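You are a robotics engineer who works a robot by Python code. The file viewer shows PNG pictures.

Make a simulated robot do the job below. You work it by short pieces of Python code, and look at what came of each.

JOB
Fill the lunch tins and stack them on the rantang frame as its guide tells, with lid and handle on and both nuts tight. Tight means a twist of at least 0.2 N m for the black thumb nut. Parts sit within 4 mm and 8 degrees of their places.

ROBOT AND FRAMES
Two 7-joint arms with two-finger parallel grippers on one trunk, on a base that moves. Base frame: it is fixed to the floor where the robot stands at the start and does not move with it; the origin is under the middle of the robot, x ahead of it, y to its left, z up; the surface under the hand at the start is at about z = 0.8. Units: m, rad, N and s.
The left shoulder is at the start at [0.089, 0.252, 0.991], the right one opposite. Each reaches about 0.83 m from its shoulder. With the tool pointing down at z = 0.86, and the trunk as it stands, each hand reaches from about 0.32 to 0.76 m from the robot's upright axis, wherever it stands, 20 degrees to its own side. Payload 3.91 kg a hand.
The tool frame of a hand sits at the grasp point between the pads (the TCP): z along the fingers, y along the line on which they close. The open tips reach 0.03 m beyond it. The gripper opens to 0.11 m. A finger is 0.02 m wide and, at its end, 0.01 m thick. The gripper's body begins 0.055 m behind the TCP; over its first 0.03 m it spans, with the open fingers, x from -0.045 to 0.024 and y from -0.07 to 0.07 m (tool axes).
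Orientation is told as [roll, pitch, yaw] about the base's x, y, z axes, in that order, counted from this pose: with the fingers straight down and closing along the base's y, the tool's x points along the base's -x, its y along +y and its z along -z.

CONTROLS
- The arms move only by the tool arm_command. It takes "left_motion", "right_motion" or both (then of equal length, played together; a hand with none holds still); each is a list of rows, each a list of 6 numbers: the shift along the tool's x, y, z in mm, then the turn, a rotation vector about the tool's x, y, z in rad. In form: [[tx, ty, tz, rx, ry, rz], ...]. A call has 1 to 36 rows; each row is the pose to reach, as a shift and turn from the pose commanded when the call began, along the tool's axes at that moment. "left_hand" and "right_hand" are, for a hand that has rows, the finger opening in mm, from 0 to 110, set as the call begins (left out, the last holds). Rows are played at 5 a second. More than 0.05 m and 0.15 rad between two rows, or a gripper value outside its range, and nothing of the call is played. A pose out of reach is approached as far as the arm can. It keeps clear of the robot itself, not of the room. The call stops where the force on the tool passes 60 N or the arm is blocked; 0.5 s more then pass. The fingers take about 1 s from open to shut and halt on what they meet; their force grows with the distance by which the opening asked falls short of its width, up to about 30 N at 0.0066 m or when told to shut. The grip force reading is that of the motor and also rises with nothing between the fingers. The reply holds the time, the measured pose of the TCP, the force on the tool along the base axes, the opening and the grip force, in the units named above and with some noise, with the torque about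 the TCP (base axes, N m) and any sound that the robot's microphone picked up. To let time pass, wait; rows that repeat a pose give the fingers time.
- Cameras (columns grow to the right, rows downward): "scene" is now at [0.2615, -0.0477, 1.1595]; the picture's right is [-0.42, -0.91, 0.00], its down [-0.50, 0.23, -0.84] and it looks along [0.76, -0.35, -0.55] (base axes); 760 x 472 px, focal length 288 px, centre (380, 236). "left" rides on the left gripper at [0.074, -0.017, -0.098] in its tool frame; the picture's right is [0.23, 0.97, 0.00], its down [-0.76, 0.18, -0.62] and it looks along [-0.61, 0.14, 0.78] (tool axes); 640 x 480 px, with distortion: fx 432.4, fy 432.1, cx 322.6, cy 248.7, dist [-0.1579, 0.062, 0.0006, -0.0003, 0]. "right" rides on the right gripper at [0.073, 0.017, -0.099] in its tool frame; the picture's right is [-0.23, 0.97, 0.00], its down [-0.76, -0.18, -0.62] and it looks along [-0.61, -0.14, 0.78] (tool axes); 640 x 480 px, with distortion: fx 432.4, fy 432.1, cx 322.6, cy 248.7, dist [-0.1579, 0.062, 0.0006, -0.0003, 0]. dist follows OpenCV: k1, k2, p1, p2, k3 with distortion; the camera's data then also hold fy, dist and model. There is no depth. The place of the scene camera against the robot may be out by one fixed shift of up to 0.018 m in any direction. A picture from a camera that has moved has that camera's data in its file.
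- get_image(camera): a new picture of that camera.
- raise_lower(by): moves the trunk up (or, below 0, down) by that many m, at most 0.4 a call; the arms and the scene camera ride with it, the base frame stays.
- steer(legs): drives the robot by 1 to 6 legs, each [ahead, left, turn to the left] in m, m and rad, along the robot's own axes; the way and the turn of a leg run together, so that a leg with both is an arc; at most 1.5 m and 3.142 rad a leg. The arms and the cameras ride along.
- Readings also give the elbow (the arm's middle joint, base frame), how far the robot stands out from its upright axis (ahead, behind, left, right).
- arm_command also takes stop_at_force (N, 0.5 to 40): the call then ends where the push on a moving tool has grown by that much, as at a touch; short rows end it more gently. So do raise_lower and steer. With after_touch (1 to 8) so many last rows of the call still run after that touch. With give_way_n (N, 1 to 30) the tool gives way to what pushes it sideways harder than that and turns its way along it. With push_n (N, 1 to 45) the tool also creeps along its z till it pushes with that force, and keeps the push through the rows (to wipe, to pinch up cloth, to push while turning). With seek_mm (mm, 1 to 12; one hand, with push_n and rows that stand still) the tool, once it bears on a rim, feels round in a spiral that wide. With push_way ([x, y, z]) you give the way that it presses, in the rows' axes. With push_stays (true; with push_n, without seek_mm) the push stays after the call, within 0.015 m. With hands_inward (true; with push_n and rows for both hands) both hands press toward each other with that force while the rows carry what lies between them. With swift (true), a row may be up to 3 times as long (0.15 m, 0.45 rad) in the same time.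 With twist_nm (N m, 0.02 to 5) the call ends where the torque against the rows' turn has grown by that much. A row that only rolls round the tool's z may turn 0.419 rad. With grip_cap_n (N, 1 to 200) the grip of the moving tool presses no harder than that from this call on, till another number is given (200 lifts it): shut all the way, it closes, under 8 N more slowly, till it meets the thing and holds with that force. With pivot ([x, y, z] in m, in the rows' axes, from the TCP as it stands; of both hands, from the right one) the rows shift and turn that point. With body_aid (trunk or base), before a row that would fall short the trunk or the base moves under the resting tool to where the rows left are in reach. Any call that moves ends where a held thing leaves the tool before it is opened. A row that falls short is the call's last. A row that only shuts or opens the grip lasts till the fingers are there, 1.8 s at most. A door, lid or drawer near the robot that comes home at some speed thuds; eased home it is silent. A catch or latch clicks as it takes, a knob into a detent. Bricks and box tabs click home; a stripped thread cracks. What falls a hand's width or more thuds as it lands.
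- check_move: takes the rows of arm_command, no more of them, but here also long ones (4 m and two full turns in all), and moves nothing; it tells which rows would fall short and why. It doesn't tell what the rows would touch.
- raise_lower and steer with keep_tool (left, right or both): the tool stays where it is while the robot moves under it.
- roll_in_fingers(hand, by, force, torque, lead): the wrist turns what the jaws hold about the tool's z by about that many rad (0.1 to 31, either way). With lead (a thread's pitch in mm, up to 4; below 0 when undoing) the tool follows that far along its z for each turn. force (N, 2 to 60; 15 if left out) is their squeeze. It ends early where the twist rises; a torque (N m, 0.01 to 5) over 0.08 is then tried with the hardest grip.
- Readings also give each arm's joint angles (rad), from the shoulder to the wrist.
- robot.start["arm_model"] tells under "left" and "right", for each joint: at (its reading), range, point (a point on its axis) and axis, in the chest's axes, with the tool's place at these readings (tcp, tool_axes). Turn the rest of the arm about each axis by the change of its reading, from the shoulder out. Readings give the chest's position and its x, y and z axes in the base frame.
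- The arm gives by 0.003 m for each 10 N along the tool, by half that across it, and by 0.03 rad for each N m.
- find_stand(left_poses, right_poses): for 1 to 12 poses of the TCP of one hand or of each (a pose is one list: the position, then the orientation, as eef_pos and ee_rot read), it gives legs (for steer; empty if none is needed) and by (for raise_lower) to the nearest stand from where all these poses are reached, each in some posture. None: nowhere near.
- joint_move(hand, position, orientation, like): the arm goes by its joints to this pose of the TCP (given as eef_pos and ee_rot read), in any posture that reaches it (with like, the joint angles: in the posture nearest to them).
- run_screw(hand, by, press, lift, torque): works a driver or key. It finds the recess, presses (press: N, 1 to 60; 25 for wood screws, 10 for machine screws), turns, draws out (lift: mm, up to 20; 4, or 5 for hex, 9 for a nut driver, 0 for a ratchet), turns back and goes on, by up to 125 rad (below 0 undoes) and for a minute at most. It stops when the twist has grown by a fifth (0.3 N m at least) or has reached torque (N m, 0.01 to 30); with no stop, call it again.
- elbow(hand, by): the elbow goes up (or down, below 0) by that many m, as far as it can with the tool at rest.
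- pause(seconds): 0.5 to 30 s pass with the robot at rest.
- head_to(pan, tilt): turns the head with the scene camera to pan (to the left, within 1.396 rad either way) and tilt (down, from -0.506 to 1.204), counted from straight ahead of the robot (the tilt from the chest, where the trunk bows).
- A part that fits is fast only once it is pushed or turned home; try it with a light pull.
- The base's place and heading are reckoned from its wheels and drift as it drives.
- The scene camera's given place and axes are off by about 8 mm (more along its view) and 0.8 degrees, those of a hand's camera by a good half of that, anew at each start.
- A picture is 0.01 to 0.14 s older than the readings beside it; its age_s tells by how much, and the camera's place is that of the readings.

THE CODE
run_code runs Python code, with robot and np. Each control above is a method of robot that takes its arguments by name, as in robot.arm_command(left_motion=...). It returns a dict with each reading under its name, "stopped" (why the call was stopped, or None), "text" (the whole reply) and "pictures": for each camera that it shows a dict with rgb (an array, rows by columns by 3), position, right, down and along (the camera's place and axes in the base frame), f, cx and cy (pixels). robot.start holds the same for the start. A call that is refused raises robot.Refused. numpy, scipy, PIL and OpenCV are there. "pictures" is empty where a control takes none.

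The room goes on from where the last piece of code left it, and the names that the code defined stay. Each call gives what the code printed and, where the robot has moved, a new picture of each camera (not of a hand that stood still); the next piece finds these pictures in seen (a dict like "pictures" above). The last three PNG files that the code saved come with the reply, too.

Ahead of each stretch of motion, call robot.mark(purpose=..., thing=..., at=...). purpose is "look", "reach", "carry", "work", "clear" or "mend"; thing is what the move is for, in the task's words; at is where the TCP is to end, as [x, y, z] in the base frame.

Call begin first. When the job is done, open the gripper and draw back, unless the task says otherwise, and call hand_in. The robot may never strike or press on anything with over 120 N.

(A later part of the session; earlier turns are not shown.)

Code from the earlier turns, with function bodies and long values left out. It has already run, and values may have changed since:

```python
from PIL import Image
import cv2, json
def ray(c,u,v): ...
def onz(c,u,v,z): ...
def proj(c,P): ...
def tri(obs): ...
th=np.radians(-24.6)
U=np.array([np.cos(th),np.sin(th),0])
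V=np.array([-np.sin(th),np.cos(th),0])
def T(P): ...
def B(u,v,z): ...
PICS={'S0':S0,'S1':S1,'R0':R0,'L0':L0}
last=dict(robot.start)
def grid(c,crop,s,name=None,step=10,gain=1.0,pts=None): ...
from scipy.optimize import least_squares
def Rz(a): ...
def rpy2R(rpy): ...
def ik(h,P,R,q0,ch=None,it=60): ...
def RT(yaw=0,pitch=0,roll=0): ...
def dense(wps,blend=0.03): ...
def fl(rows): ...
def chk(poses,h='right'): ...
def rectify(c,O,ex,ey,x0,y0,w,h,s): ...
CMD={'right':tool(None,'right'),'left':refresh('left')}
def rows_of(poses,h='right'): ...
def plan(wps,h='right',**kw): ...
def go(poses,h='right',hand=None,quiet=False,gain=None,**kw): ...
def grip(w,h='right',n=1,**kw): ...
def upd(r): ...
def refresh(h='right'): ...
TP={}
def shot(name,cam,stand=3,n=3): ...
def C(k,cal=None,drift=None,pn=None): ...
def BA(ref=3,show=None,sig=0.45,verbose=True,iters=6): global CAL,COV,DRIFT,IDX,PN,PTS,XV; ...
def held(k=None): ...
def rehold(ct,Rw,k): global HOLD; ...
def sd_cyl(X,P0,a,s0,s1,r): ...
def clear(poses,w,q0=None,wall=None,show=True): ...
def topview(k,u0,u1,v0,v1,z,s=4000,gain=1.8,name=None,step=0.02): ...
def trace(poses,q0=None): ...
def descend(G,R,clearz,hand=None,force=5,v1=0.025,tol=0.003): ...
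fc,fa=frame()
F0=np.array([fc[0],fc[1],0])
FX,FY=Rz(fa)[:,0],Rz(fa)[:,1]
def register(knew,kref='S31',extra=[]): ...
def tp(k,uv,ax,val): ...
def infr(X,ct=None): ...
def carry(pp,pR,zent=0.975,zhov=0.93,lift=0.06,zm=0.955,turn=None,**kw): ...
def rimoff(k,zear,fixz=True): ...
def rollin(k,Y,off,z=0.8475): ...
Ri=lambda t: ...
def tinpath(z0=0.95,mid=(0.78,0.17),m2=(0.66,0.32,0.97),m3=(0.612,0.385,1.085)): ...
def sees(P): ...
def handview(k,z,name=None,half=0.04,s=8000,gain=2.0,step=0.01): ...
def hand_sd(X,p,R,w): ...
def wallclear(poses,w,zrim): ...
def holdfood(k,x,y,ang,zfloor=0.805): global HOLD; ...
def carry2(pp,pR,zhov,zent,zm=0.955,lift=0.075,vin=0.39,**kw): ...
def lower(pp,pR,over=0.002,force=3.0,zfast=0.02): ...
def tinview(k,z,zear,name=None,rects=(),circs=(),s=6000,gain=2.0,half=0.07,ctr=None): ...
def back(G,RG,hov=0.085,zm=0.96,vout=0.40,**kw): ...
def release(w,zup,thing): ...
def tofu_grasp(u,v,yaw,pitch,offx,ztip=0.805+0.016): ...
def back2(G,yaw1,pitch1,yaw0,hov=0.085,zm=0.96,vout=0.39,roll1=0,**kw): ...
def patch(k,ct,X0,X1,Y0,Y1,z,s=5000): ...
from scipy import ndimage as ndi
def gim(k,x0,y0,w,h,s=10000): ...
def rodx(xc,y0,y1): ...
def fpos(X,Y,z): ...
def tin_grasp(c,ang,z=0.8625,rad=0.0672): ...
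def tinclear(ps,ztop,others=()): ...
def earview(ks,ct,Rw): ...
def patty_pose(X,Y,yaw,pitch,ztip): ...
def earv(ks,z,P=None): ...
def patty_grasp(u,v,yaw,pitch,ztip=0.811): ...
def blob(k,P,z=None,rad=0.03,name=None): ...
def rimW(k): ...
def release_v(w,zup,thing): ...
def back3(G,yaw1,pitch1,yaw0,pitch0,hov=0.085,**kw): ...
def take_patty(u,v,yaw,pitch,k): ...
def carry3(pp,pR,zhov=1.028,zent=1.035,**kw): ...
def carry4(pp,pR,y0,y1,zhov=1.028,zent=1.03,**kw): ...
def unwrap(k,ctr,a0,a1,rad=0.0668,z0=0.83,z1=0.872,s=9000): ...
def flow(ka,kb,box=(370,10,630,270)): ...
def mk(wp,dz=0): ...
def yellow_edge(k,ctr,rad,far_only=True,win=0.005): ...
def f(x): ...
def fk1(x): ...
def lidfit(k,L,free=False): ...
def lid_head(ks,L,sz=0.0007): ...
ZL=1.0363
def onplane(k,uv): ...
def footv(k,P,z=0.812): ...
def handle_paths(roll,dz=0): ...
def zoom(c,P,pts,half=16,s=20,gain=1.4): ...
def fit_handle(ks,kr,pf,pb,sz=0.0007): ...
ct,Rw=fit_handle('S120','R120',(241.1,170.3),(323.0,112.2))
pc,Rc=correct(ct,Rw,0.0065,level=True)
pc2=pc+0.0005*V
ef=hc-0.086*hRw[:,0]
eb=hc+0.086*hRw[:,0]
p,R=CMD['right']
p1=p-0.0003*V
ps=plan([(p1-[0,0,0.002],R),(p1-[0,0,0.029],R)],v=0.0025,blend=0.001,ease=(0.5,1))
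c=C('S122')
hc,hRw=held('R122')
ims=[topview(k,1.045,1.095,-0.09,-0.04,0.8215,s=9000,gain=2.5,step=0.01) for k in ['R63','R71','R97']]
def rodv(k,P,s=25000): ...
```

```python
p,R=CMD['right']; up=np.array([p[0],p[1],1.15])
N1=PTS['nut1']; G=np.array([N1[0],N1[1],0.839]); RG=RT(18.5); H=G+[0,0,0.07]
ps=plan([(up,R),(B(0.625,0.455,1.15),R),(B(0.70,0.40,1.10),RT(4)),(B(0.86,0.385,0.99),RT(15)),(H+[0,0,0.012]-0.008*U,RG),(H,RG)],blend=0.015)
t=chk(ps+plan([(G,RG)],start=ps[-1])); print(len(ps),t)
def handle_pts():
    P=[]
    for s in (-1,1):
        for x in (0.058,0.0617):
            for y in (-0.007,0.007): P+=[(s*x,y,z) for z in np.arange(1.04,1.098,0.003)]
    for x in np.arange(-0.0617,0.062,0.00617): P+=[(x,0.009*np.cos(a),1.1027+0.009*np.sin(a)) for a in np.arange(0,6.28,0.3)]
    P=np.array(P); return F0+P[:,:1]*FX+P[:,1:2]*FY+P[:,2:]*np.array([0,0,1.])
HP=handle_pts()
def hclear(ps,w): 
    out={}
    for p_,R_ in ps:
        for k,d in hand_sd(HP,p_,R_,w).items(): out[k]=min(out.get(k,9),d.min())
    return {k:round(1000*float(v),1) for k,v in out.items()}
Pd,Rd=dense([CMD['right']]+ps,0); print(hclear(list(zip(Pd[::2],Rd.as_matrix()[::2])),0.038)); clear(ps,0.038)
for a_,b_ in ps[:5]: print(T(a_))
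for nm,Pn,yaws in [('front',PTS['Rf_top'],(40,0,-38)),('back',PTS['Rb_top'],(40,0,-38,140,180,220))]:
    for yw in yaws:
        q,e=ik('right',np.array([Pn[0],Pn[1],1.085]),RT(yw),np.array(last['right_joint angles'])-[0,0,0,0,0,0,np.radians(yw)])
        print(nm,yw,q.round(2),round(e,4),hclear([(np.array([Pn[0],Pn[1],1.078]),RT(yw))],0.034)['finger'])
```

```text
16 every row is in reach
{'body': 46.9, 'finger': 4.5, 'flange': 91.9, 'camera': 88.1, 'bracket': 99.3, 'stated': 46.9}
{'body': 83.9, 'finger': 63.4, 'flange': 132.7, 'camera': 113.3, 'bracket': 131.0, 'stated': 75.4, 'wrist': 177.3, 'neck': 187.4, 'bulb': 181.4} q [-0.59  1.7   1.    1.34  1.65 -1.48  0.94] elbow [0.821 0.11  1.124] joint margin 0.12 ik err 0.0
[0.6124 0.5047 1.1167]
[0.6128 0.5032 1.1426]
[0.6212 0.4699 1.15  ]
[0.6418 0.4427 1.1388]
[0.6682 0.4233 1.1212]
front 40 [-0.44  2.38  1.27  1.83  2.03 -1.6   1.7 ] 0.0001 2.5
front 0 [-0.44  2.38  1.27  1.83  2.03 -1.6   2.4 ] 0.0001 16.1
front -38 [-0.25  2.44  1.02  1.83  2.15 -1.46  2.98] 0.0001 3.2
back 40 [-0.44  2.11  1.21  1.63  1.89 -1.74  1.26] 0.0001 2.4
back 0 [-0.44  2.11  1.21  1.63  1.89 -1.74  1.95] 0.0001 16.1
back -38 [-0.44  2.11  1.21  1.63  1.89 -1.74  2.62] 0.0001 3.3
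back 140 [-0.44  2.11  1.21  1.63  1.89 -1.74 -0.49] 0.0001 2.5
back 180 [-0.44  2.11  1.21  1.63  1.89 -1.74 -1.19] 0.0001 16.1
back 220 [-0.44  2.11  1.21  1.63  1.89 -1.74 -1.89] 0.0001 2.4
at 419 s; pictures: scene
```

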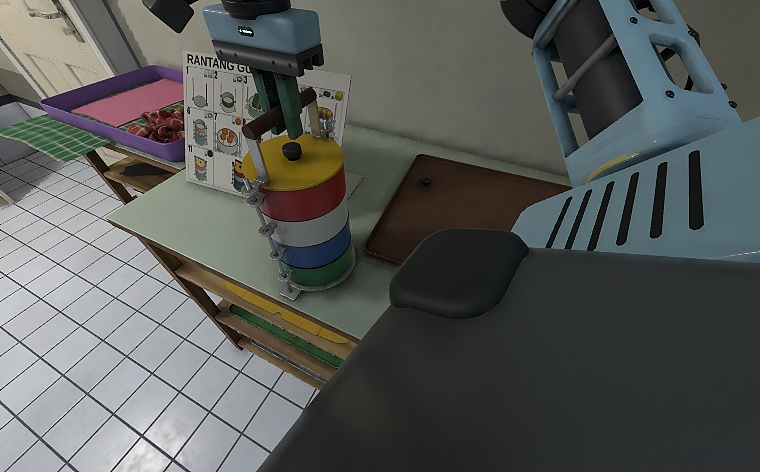

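```python
up=np.array([p[0],p[1],1.162])
ps=plan([(up,R),(B(0.622,0.46,1.157),R),(B(0.70,0.41,1.10),RT(4)),(B(0.86,0.385,0.99),RT(15)),(H+[0,0,0.012]-0.008*U,RG),(H,RG)],blend=0.012)
t=chk(ps+plan([(G,RG)],start=ps[-1])); print(len(ps),t)
Pd,Rd=dense([CMD['right']]+ps,0); hc_=hclear(list(zip(Pd[::2],Rd.as_matrix()[::2])),0.04); print(hc_)
if t.startswith('every') and hc_['finger']>8:
    robot.mark(purpose='clear',thing='handle',at=[float(x) for x in up])
    grip(40,quiet=True)
    robot.mark(purpose='reach',thing='thumb nut',at=[float(x) for x in G])
    r=go(ps)
    shot('R123','right',4); shot('S123','scene',4,8); register('S123','S112')
    topview('R123',0.911,0.971,0.363,0.423,0.8213,s=10000,gain=2.0,step=0.01,name='a.png')
    grid(C('S123'),(220,70,360,215),7,'b.png',gain=1.6);
```

```text
16 every row is in reach
{'body': 46.9, 'finger': 10.1, 'flange': 91.9, 'camera': 84.3, 'bracket': 99.3, 'stated': 43.8}
stopped: None | t 423.7 F [-0.3  0.6 -0.1] M [ 0.02 -0.   -0.02] w 0.0399 ff 0.0 | q [-0.497, 1.707, 0.894, 1.339, 1.672, -1.471, 0.944] elbow [0.824 0.111 1.128]
  T [0.9416 0.3939 0.9092] err mm [0.4 1.2 0.2] deg [ 0.1   0.17 -0.23] rows 16 read-cam [ 0.1 -0.6 -0.2] chest z 1.1163
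   ['stops so far: 1, the hardest at 64 N']
S123 registered on 15 pn [ 1.   0.   0.2 -0.   1.3  0.2] med px 0.08
at 424 s; pictures: scene, right, a.png, b.png
```

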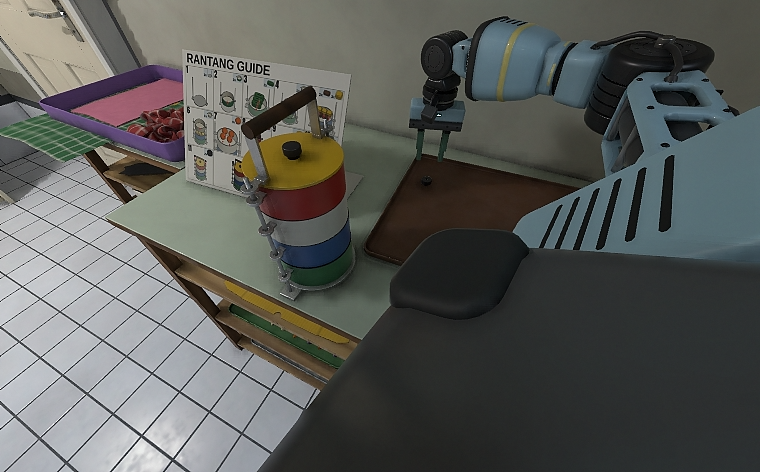

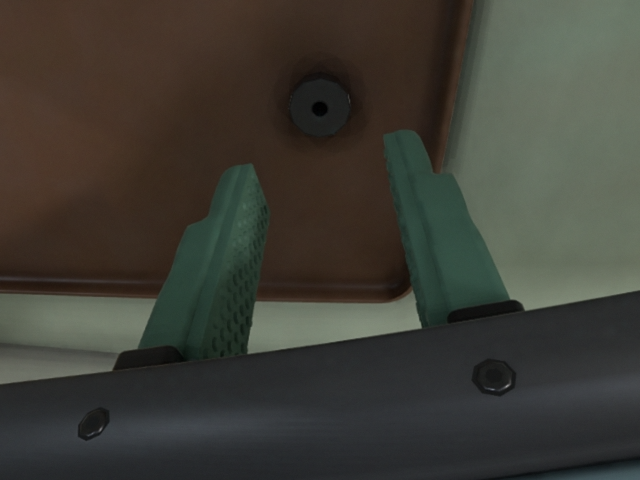

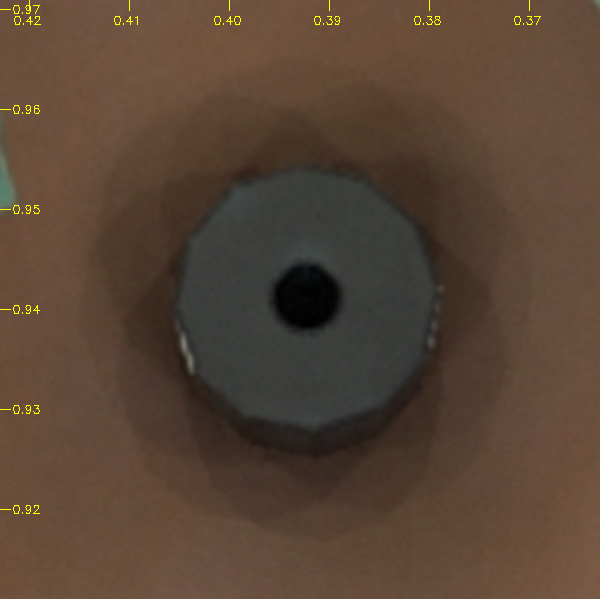

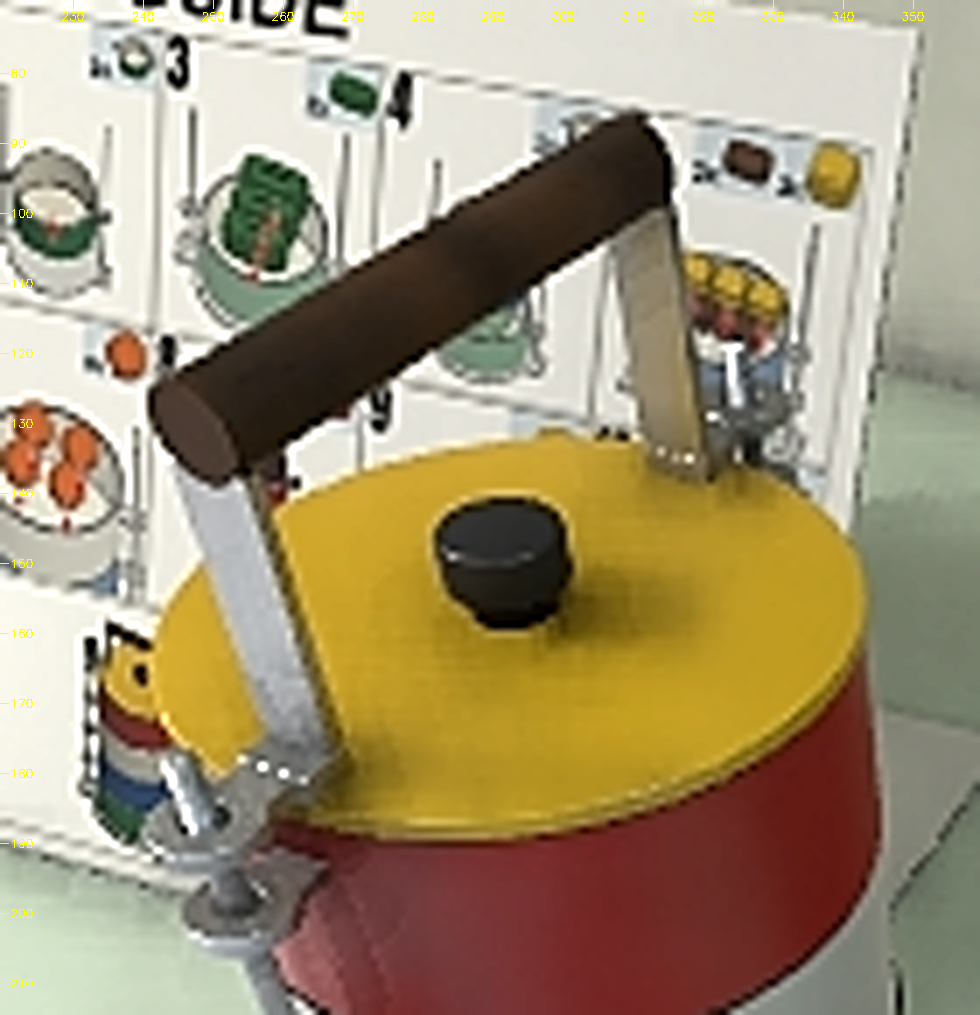

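```python
G=B(0.9413,0.3922,0.839)
r=descend(G,RG,0.02,force=3)
shot('R124','right',4)
def hole(k,P,rad=0.008):
    """middle of the nut's dark hole near P, in pixels"""
    c=C(k); g_=c['rgb'].astype(np.float32).mean(2); uv=proj(c,P)[0]; rp=np.linalg.norm(proj(c,P+rad*c['right'])[0]-uv)
    yy,xx=np.mgrid[0:g_.shape[0],0:g_.shape[1]]; m=np.hypot(xx-uv[0],yy-uv[1])<rp
    lo,hi=np.percentile(g_[m],3),np.percentile(g_[m],70); b=(g_<(lo+hi)/2)&m
    lab,n=ndi.label(b); i=1+np.argmax(ndi.sum(b,lab,range(1,n+1))); b=ndi.binary_fill_holes(lab==i)
    return np.array([xx[b].mean(),yy[b].mean()]),b.sum()
uvA,_=hole('R123',B(0.9413,0.3922,0.8213)); uvB,_=hole('R124',B(0.9413,0.3922,0.8213))
P,res=tri([(C('R123'),*uvA),(C('R124'),*uvB)]); print(T(P),res,uvB)
print('in tool',(1000*tp('R124',uvB,2,TP['R124'][0][2]-0.8213)).round(2))
handview('R124',TP['R124'][0][2]-0.8213,'a.png',half=0.025,s=14000,gain=2.5,step=0.005);
```

```text
stopped: None | t 426.3 F [-0.4  0.1  0.2] M [-0.03  0.01  0.04] w 0.0399 ff 0.1 | q [-0.632, 1.742, 0.803, 1.314, 1.737, -1.258, 0.923] elbow [0.823 0.123 1.12 ]
  T [0.9406 0.3922 0.8394] err mm [-0.7  0.   0.4] deg [0.02 0.22 0.15] rows 4 read-cam [ 0.1 -0.6  0.4] chest z 1.1163
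   ['stops so far: 1, the hardest at 64 N']
[0.9418 0.3924 0.8199] [array([ 0.1, -0. ]), array([-0.2,  0. ])] [322.9538 196.1846]
in tool [-0.35  0.03 18.12]
at 426 s; pictures: scene, right, a.png
```

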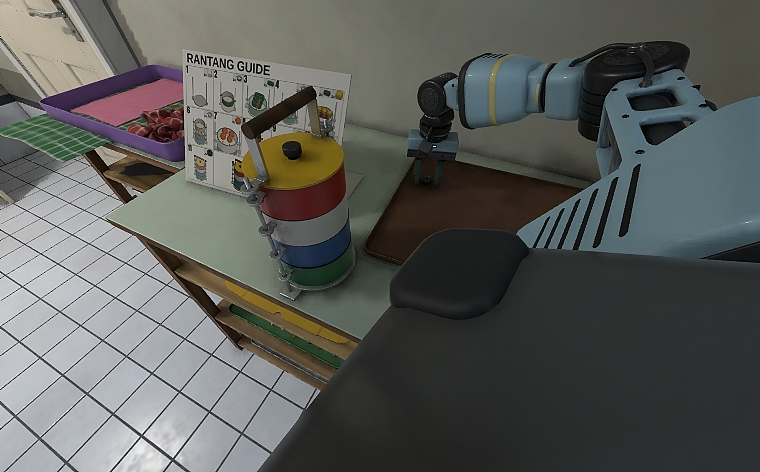

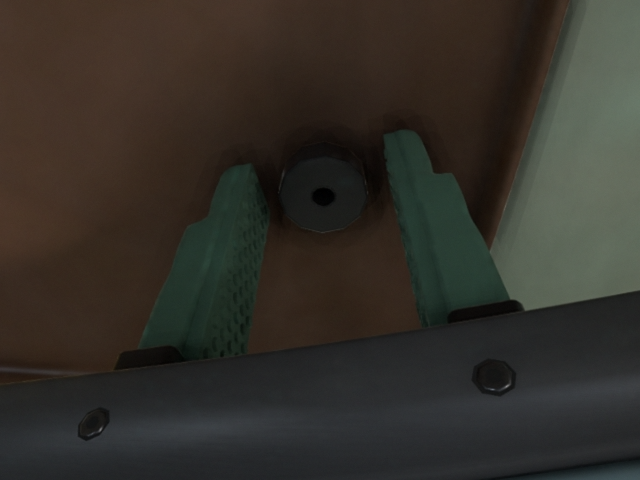

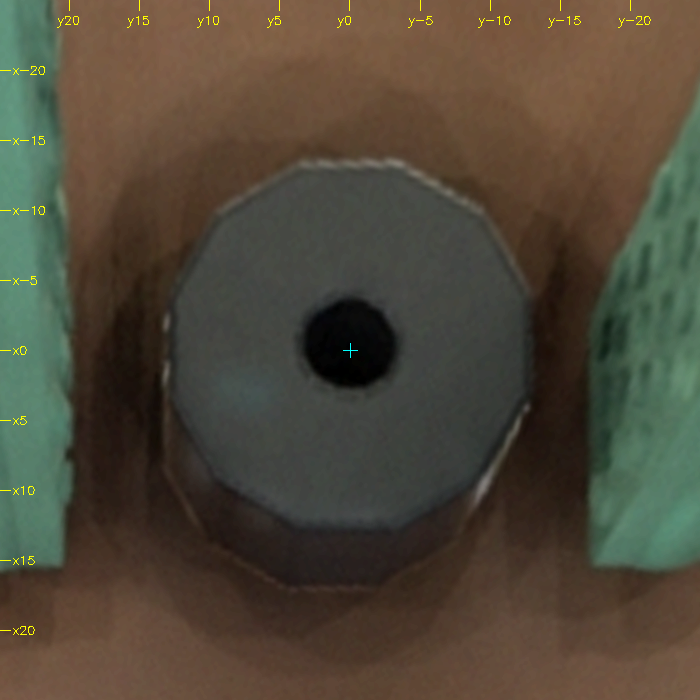

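```python
r=grip(0,grip_cap_n=200)
shot('R125','right',4); uv,_=hole('R125',B(0.9413,0.3922,0.8213)); NH=tp('R125',uv,2,TP['R125'][0][2]-0.821); print(1000*NH)
HOLD=(np.array([NH[0],NH[1],TP['R125'][0][2]-0.805]),TP['R125'][1].T@Rz(th+np.radians(18.5)))
RF=RT(5); RFp=PTS['Rf_top']+0.0008*U
hp=RFp+[0,0,0.028]-RF@HOLD[0]
p,R=CMD['right']
wps=[(p+[0,0,0.06],R),(B(0.80,0.36,0.98),RT(15)),(B(0.62,0.36,1.08),RT(8)),(B(0.523,0.43,1.122),RF),(hp,RF)]
ps=plan(wps,blend=0.025); t=chk(ps); print(len(ps),t)
Pd,Rd=dense([CMD['right']]+ps,0); DP=list(zip(Pd[::2],Rd.as_matrix()[::2])); hc_=hclear(DP,0.026); print(hc_)
print('stack',min(sd_cyl(np.array([p_+R_@HOLD[0]]),F0,np.array([0,0,1.]),0.8,1.045,0.097)[0] for p_,R_ in DP)); Q=trace(ps); print(Q.min(0).round(2),Q.max(0).round(2))
if t.startswith('every') and hc_['finger']>6:
    robot.mark(purpose='carry',thing='thumb nut',at=[float(x) for x in hp-[0,0,0.03]])
    r=go(ps)
    shot('R126','right',4); shot('S126','scene',4,8); register('S126','S112')
    c=C('R126'); grid(c,(240,70,400,250),6,'a.png',gain=1.5,pts=list(proj(c,np.array([PTS['Rf_top'],PTS['Rf_top']-[0,0,0.0141]]))))
    c=C('S126'); grid(c,(205,115,285,205),11,'b.png',gain=1.5,pts=list(proj(c,np.array([PTS['Rf_top'],held('R126')[0]]))))
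```

```text
stopped: None | t 426.9 F [-0.3 -0.5 -0.5] M [ 0.01 -0.    0.02] w 0.0253 ff 30.2 | q [-0.632, 1.742, 0.803, 1.314, 1.737, -1.257, 0.923] elbow [0.823 0.123 1.12 ]
  T [0.9407 0.3923 0.8395] err mm [-0.6  0.1  0.5] deg [0.04 0.21 0.15] rows 1 read-cam [ 0.1 -0.6  0.4] chest z 1.1163
   ['stops so far: 1, the hardest at 64 N']
[-0.8228  0.0929 18.4992]
19 every row is in reach
{'body': 62.4, 'finger': 13.8, 'flange': 106.9, 'camera': 119.0, 'bracket': 129.2, 'stated': 55.2}
stack 0.029270042620365474
[-0.6   1.53  0.81  1.32  1.58 -1.84  0.93] [-0.16  2.42  1.2   2.24  2.17 -1.3   2.36]
stopped: None | t 431.1 F [ 0.3 -0.4 -0.2] M [ 0.04 -0.01  0.  ] w 0.0253 ff 30.2 | q [-0.349, 2.41, 1.239, 1.775, 2.105, -1.635, 2.271] elbow [0.723 0.273 1.275]
  T [0.5236 0.5052 1.1183] err mm [-1.9 -0.2 -1.7] deg [ 0.1  -0.17  0.27] rows 19 read-cam [ 0.  -0.2 -0.3] chest z 1.1167
   ['stops so far: 1, the hardest at 64 N']
S126 registered on 12 pn [ 0.8  0.3  0.4  0.1  1.3 -0.1] med px 0.14
at 431 s; pictures: scene, right, a.png, b.png
```

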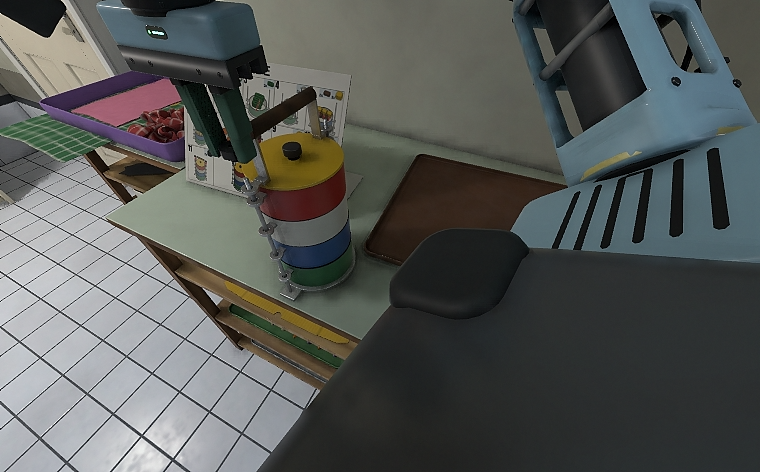

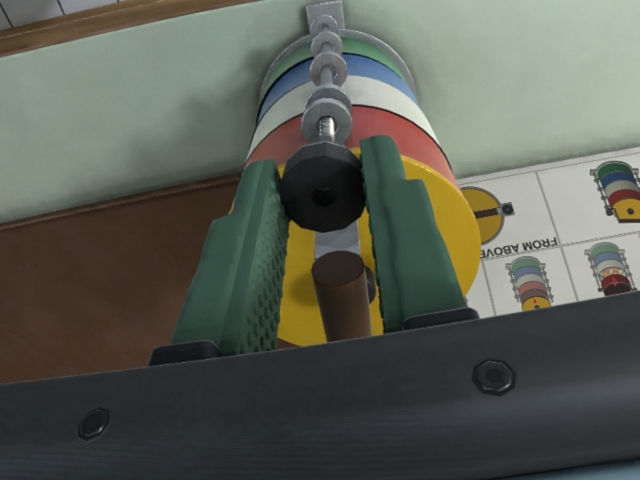

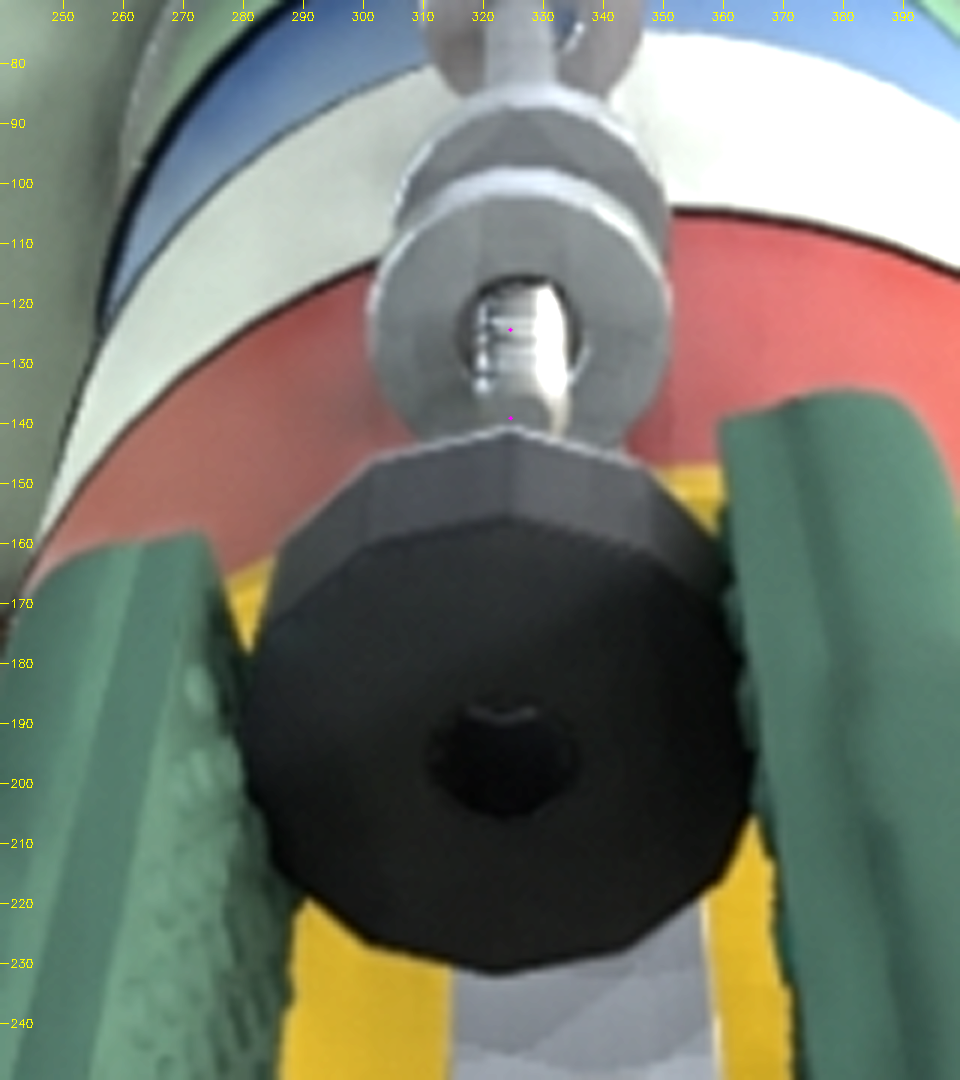

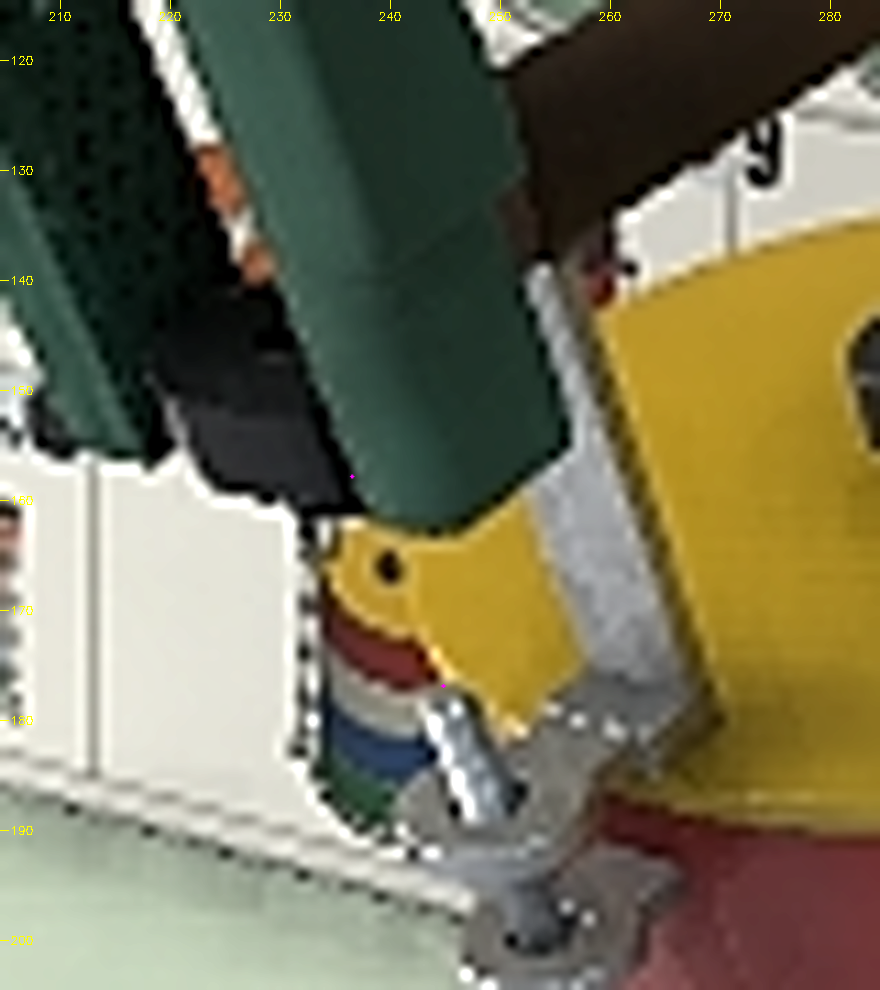

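```python
p_,R_=TP['R126']; c=C('R126')
tip=onz(c,326.2,141.2,1.0575); ringc=onz(c,326.0,124.5,1.0432)
print('tip',T(tip),'ring',T(ringc),'nut bottom',T(held('R126')[0]))
print('hole now',(1000*tp('R126',(323.2,196.5),2,0.0185)).round(2))
a=tp('R126',(324,155.5),2,0.0185); print('near top edge',a*1000,'bottom edge',1000*tp('R126',(324.5,141),0,a[0]))
# size of the foot ring gives the range, independent of the arm's height
l=onz(c,300.5,122,1.0432); r_=onz(c,351.5,121,1.0432); print('ring dia',np.linalg.norm(l-r_))
print('lid');L=lidfit('R126',np.array([fc[0]+0.001,fc[1],ZL]),True)
grid(c,(305,105,347,152),20,'a.png',gain=1.0,step=2,pts=[(326.2,141.2),(326,124.5)]);
```

```text
tip [0.5264 0.5061 1.0575] ring [0.5257 0.5062 1.0432] nut bottom [0.5245 0.5054 1.0838]
hole now [-0.71  0.02 18.5 ]
near top edge [12.5021  3.3937 18.5   ] bottom edge [12.5021  3.5242 27.9509]
ring dia 0.020698307786936238
lid
R126 lid [0.6129 0.5068 1.0359] 9 0.021
at 431 s; pictures: a.png
```

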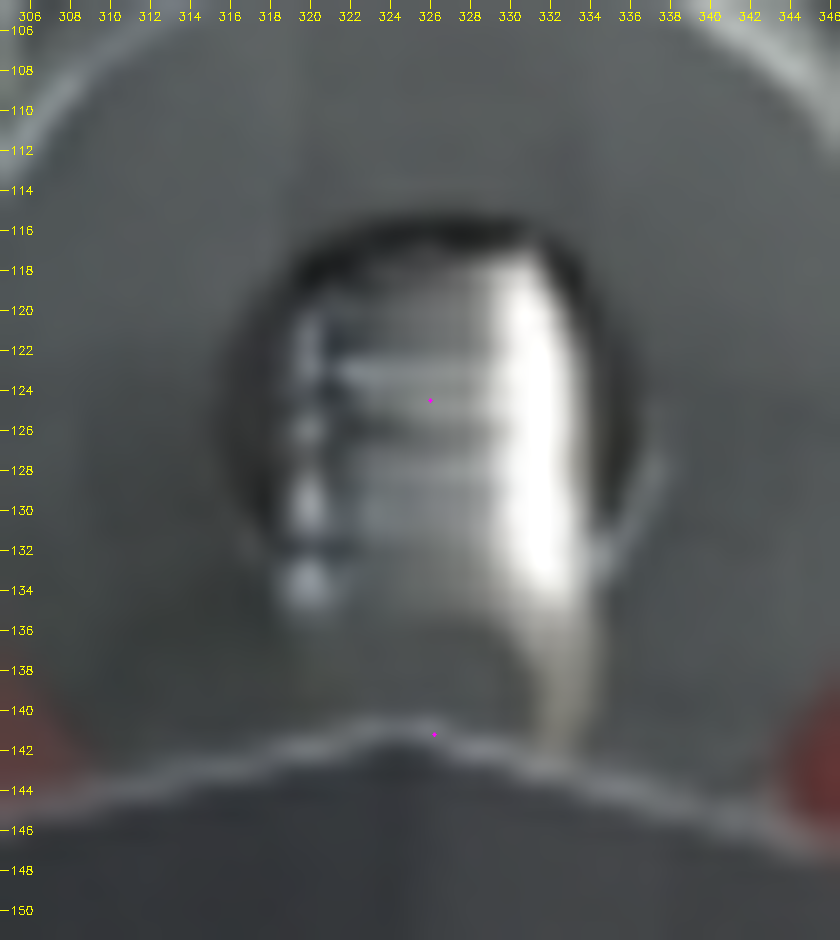

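```python
ROD_F=B(0.5261,0.5061,1.0575)
def ears_fix(kref,k,P3):
    """shift of the hand between two hand pictures, from features of the stack"""
    ca,cb=C(kref),C(k); out=[]
    for X in P3:
        s_=6000; O_=X+0.012*U+0.012*V
        a=rectify(ca,O_,-V,-U,0,0,0.024,0.024,s_).astype(np.float32).mean(2); b=rectify(cb,O_+0.004*U+0.004*V,-V,-U,0,0,0.032,0.032,s_).astype(np.float32).mean(2)
        m=cv2.matchTemplate(b,a,cv2.TM_CCOEFF_NORMED); i=np.unravel_index(m.argmax(),m.shape); out.append((-(i[0]-24)/6,-(i[1]-24)/6,round(float(m.max()),2)))
    return out
pc=ROD_F+[0,0,0.002]-RF@HOLD[0]+0.0004*U
go(plan([(pc+[0,0,0.012],RF),(pc,RF)],v=0.006,blend=0.003),gain=0,stop_at_force=3)
shot('R127','right',4); shot('S127','scene',4,8); register('S127','S112')
print('nut-rod',(1000*T(held('R127')[0]-ROD_F)).round(1))
print(ears_fix('R126','R127',[np.array([ROD_F[0],ROD_F[1],z]) for z in (0.8585,0.9127,0.9672)]))
L=lidfit('R127',np.array([fc[0]+0.001,fc[1],ZL]),False); L=lidfit('R126',np.array([fc[0]+0.001,fc[1],ZL]),False)
c=C('S127'); grid(c,(215,135,285,205),12,'b.png',gain=1.6,pts=list(proj(c,np.array([PTS['Rf_top'],held('R127')[0]]))));
```

```text
stopped: None | t 432.9 F [-0.5 -0.9 -0.6] M [ 0.   -0.03 -0.01] w 0.0253 ff 29.7 | q [-0.374, 2.396, 1.21, 1.819, 2.072, -1.581, 2.281] elbow [0.729 0.276 1.264]
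  T [0.5247 0.5052 1.0936] err mm [-1.  -0.7 -0.4] deg [ 0.19 -0.18  0.31] rows 7 read-cam [0.  0.2 0.6] chest z 1.1167
   ['stops so far: 1, the hardest at 64 N']
S127 registered on 12 pn [ 1.1 -0.   0.3 -0.1  1.2 -0.1] med px 0.11
nut-rod [-0.4 -0.6  1.6]
[(np.float64(0.3333333333333333), np.float64(-1.0), 0.89), (np.float64(0.0), np.float64(-1.1666666666666667), 0.79), (np.float64(-0.3333333333333333), np.float64(-1.0), 0.73)]
R127 lid [0.6123 0.5058 1.0363] 9 0.036
R126 lid [0.6125 0.5067 1.0363] 9 0.024
at 433 s; pictures: scene, right, b.png
```

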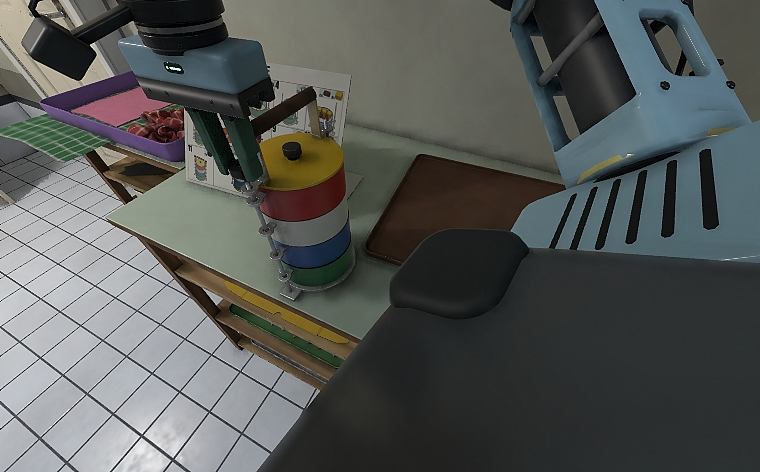

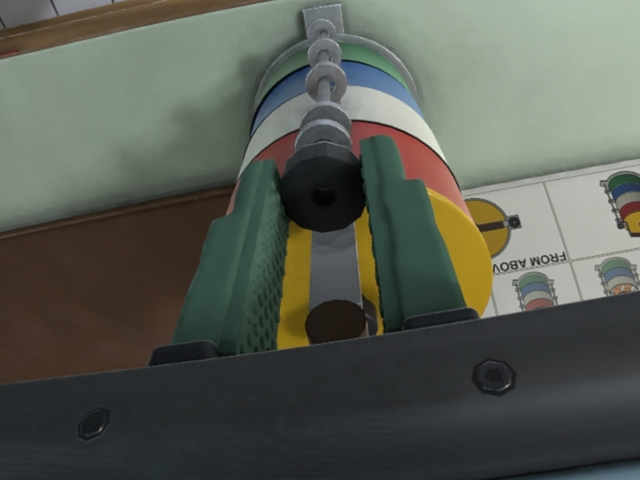

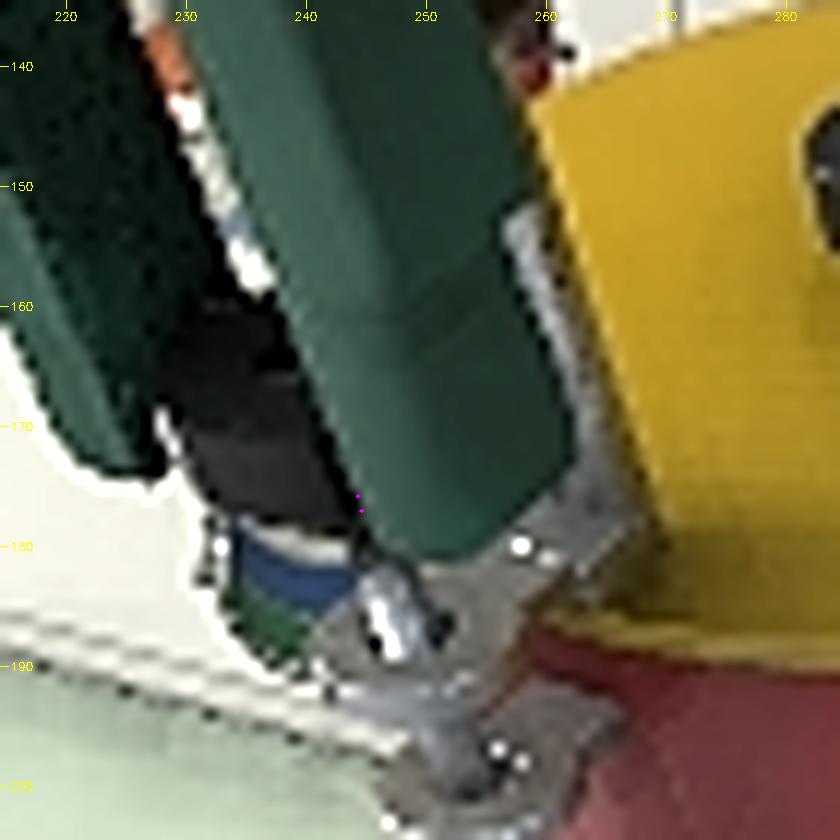

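```python
p,R=CMD['right']; p1=p+0.0003*U-0.0002*V
r=go(plan([(p1-[0,0,0.001],R),(p1-[0,0,0.017],R)],v=0.0012,blend=0.0005,ease=(1,1)),stop_at_force=4,gain=0)
shot('R128','right',4); print('nut-rod',(1000*T(held('R128')[0]-ROD_F)).round(1))
print(ears_fix('R126','R128',[np.array([ROD_F[0],ROD_F[1],z]) for z in (0.8585,0.9127,0.9672)]))
print(r['text'])
Image.fromarray(np.hstack([PICS[k]['rgb'][100:260,240:400] for k in ['R127','R128']])).resize((1280,640),Image.BICUBIC).save('a.png')
```

```text
stopped: stopped in row 15 (right hand): the force on the tool changed by as much as was asked; the commanded pose now lies on the row's line, as far along as the tool got | t 436.4 F [0.6 0.6 0.1] M [-0.04 -0.02  0.01] w 0.0253 ff 30.0 | q [-0.386, 2.389, 1.192, 1.841, 2.056, -1.553, 2.288] elbow [0.731 0.275 1.264]
  T [0.5252 0.5053 1.0812] err mm [-0.8 -0.5  4.2] deg [ 0.12 -0.15  0.28] rows 15 read-cam [-1.  -0.2  0.5] chest z 1.1166
   ['stops so far: 1, the hardest at 64 N']
nut-rod [ -0.   -0.6 -10.7]
[(np.float64(0.6666666666666666), np.float64(-1.1666666666666667), 0.8), (np.float64(-0.16666666666666666), np.float64(-1.0), 0.65), (np.float64(-0.3333333333333333), np.float64(-0.8333333333333334), 0.7)]
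time: 436.4
left_eef_pos: [0.4633, 0.4775, 1.198]
left_ee_rot: [0.001, 0.001, 0.961]
left_force: [-0.3, 0.3, 0.6]
left_ft_torque: [-0.02, 0.02, -0.04]
left_grip_width: 0.1101
left_finger_force: 0.0
left_joint angles: [2.534, 0.291, -1.414, 1.178, 1.888, -1.988, 0.991]
left_elbow: [0.1864, 0.4549, 1.2493]
right_eef_pos: [0.6868, 0.241, 1.0817]
right_ee_rot: [0.003, -0.004, -0.337]
right_force: [0.8, 0.3, 0.1]
right_ft_torque: [-0.04, 0.0, 0.01]
right_grip_width: 0.0253
right_finger_force: 30.0
right_joint angles: [-0.386, 2.389, 1.192, 1.841, 2.056, -1.553, 2.288]
right_elbow: [0.7789, -0.0538, 1.2637]
right joints allow a turn about the tool's z of: [0.873, -5.411]
trunk travel left (down, up): [-0.371, 0.143]
robot x, y, heading: [0.2381, -0.0226, 0.96]
stands out: [0.589, 0.301, 0.393, 0.534]
chest position: [0.2692, 0.0207, 1.1166]
chest axes: [[0.5002, 0.7149, -0.4886], [-0.8193, 0.5733, 0.0], [0.2801, 0.4003, 0.8725]]
head pan, tilt: [-0.932, 0.822]
stops so far: 1, the hardest at 64 N
stopped in row 15 (right hand): the force on the tool changed by as much as was asked; the commanded pose now lies on the row's line, as far along as the tool got
at 436 s; pictures: scene, right, a.png
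```

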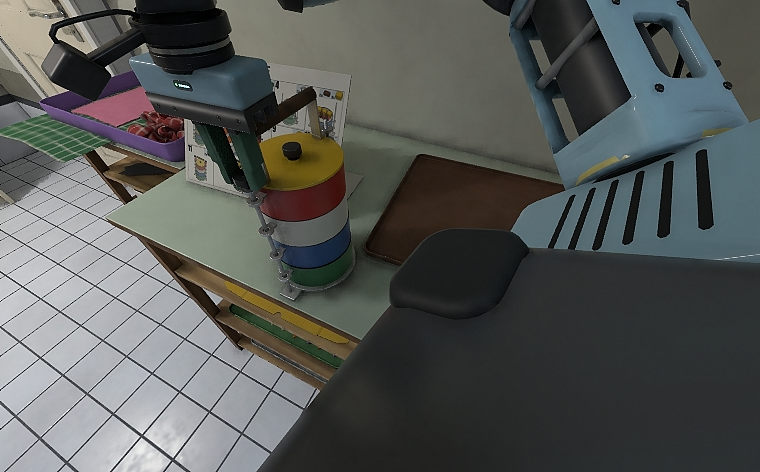

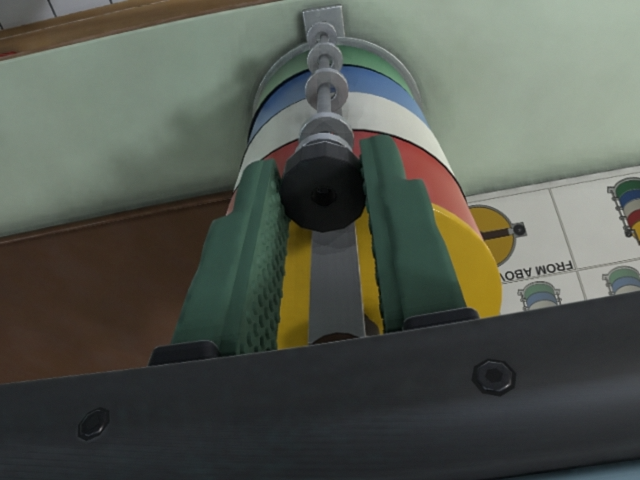

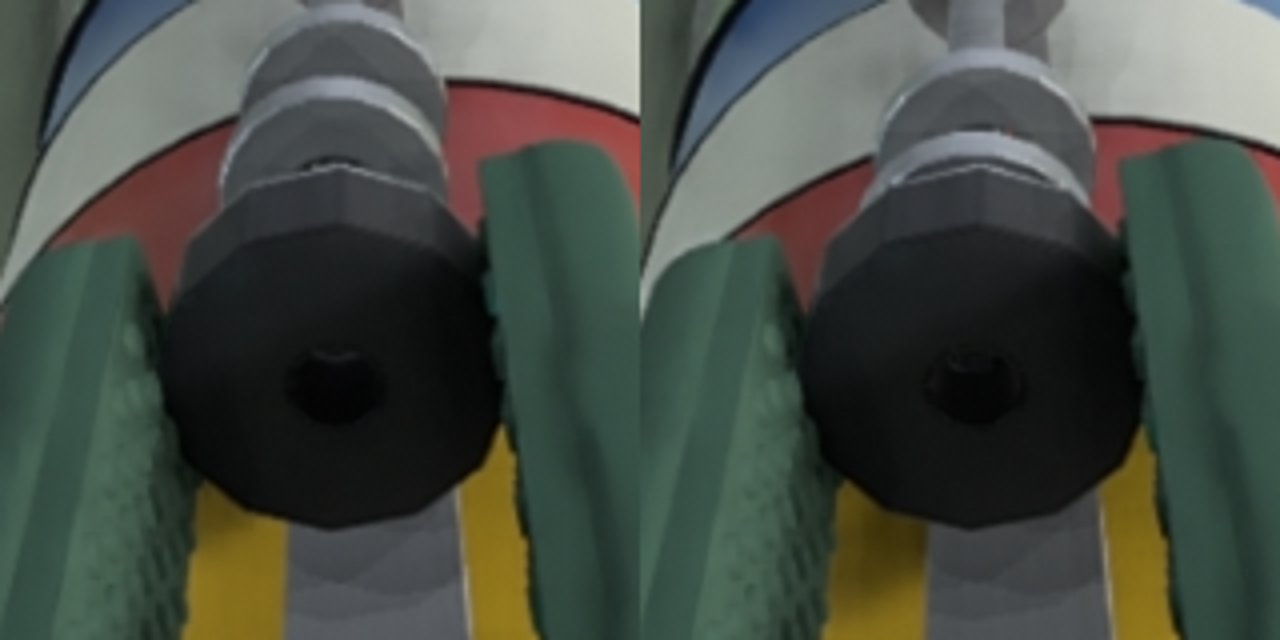

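```python
p,R=CMD['right']; AX=p+R@(HOLD[0]*[1,1,0]); print(T(AX))
STK=[]
def raw(poses,hand=None,**kw):
    a={'right_motion':fl(rows_of(poses))}
    if hand is not None: a['right_hand']=hand
    r=upd(robot.arm_command(**a,**kw))
    if not r['stopped']: CMD['right']=poses[-1]
    return r
def yaw_now(): R_=rpy2R(last['right_ee_rot']); d=T(-R_[:,0]); return np.degrees(np.arctan2(d[1],d[0]))
def stroke(ax,y0,sq=23.3,dz=0.000167,guard=0.12,n=3):
    """from the far end of the sector, jaws open: go back 60 degrees, pinch, turn clockwise"""
    z=CMD['right'][0][2]; P=np.array([ax[0],ax[1],z]); Pc,Rc=CMD['right']
    r=raw([(Pc,Rc)]+[(Pc,RT(y0-30+20*i)) for i in (1,2,3)],hand=32)
    if r['stopped']: return r
    P=P-[0,0,dz]
    r=raw([(P,RT(y0+30))]+[(P,RT(y0+30-60*i/n)) for i in range(1,n+1)],hand=sq,twist_nm=guard)
    STK.append((r['time'],r['right_ft_torque'][2],r['right_force'],r['right_finger_force'],r['right_grip_width']))
    print(len(STK),r['stopped'],'t',r['time'],'Mz',r['right_ft_torque'][2],'F',r['right_force'],'ff',r['right_finger_force'],'w',r['right_grip_width'],'z',r['right_eef_pos'][2],'yaw',round(yaw_now(),1),[l for l in r['text'].split('\n') if 'sound' in l or 'heard' in l])
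    return r
robot.mark(purpose='work',thing='thumb nut',at=[float(x) for x in AX-[0,0,0.0036]])
ps=[(AX-[0,0,0.0007]-RT(y)@(HOLD[0]*[1,1,0]),RT(y)) for y in np.linspace(5,-30,6)[1:]]
r=go(ps,twist_nm=0.12,gain=0)
if not r['stopped']:
    for i in range(2):
        r=stroke(AX,0)
        if r['stopped']: break
refresh(); shot('R129','right',4)
```

```text
[0.5268 0.5059 1.081 ]
stopped: None | t 437.7 F [0.6 1.3 3.7] M [-0.   -0.01  0.07] w 0.0253 ff 30.5 | q [-0.323, 2.412, 1.103, 1.838, 2.096, -1.503, 2.875] elbow [0.722 0.267 1.277]
  T [0.5256 0.5055 1.0806] err mm [-0.5 -0.7  0.3] deg [ 0.02 -0.12 -0.01] rows 5 read-cam [-1.3 -0.   1. ] chest z 1.1172
   ['stops so far: 1, the hardest at 64 N']
1 None t 441.0 Mz 0.0 F [0.2, 3.3, 0.5] ff 8.6 w 0.0258 z 1.0791 yaw -30.0 []
2 None t 444.2 Mz 0.0 F [-0.2, 0.5, -0.5] ff 11.6 w 0.0257 z 1.0797 yaw -30.1 []
at 444 s; pictures: scene, right
```

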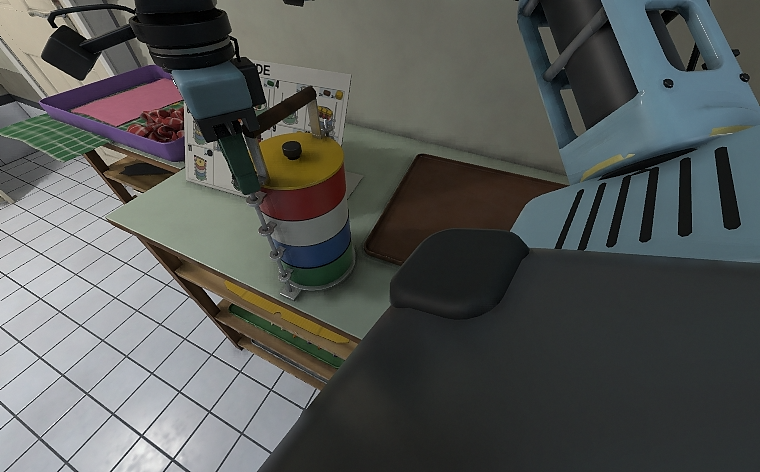

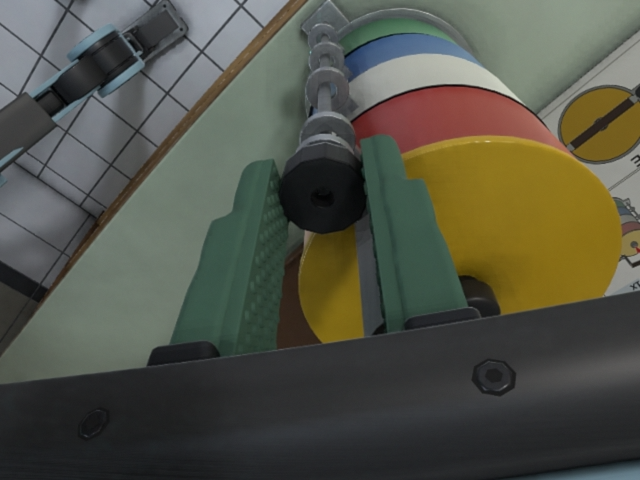

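```python
def nut_h(k,off=(-0.0866,-0.0006),show=True):
    c=C(k); L=np.array([fc[0]+0.001,fc[1],ZL])
    for w_ in (0.005,0.003):
        e=yellow_edge(k,L,0.0709,win=w_)
        f=lambda x:np.concatenate([(np.linalg.norm(np.array([onz(c,u,v,x[2]) for u,v in e])[:,:2]-x[:2],axis=1)-0.0709)/0.0003,[(x[2]-ZL)/0.001]])
        L=least_squares(f,L,loss='cauchy',x_scale=0.001).x
    p_,R_=TP[k]; uv,n=hole(k,p_+R_[:,2]*0.0185); A=L+off[0]*U+off[1]*V
    o,d=ray(c,*uv); t_=((A-o)[:2]@d[:2])/(d[:2]@d[:2]); X=o+d*t_
    print(k,'nut top over lid mm',round(1000*(X[2]-L[2]),2),'hole px',uv.round(1),n,'lid',T(L),len(e),'miss',round(1000*np.linalg.norm((X-A)[:2]),2)); return X[2]-L[2]
nut_h('R129')
for i in range(4):
    r=stroke(AX,0)
    if r['stopped']: break
refresh(); shot('R130','right',4); nut_h('R130')
Image.fromarray(np.hstack([PICS[k]['rgb'][90:250,240:400] for k in ['R129','R130']])).resize((1280,640),Image.BICUBIC).save('a.png')
```

```text
R129 nut top over lid mm 25.29 hole px [322.3 198. ] 249 lid [0.6121 0.5059 1.037 ] 21 miss 0.11
3 None t 447.2 Mz 0.05 F [-0.5, 0.9, 0.4] ff 11.2 w 0.0257 z 1.0796 yaw -29.9 []
4 None t 450.1 Mz 0.03 F [0.1, 1.8, 0.6] ff 11.0 w 0.0257 z 1.0785 yaw -30.0 []
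5 None t 453.1 Mz -0.03 F [0.1, 1.1, 0.3] ff 8.7 w 0.0261 z 1.0781 yaw -30.1 []
6 None t 456.3 Mz 0.02 F [0.9, 0.1, 0.5] ff 10.9 w 0.0257 z 1.0788 yaw -29.9 []
R130 nut top over lid mm 25.08 hole px [322.3 197.6] 249 lid [0.613  0.5065 1.0366] 21 miss 0.29
at 456 s; pictures: scene, a.png
```

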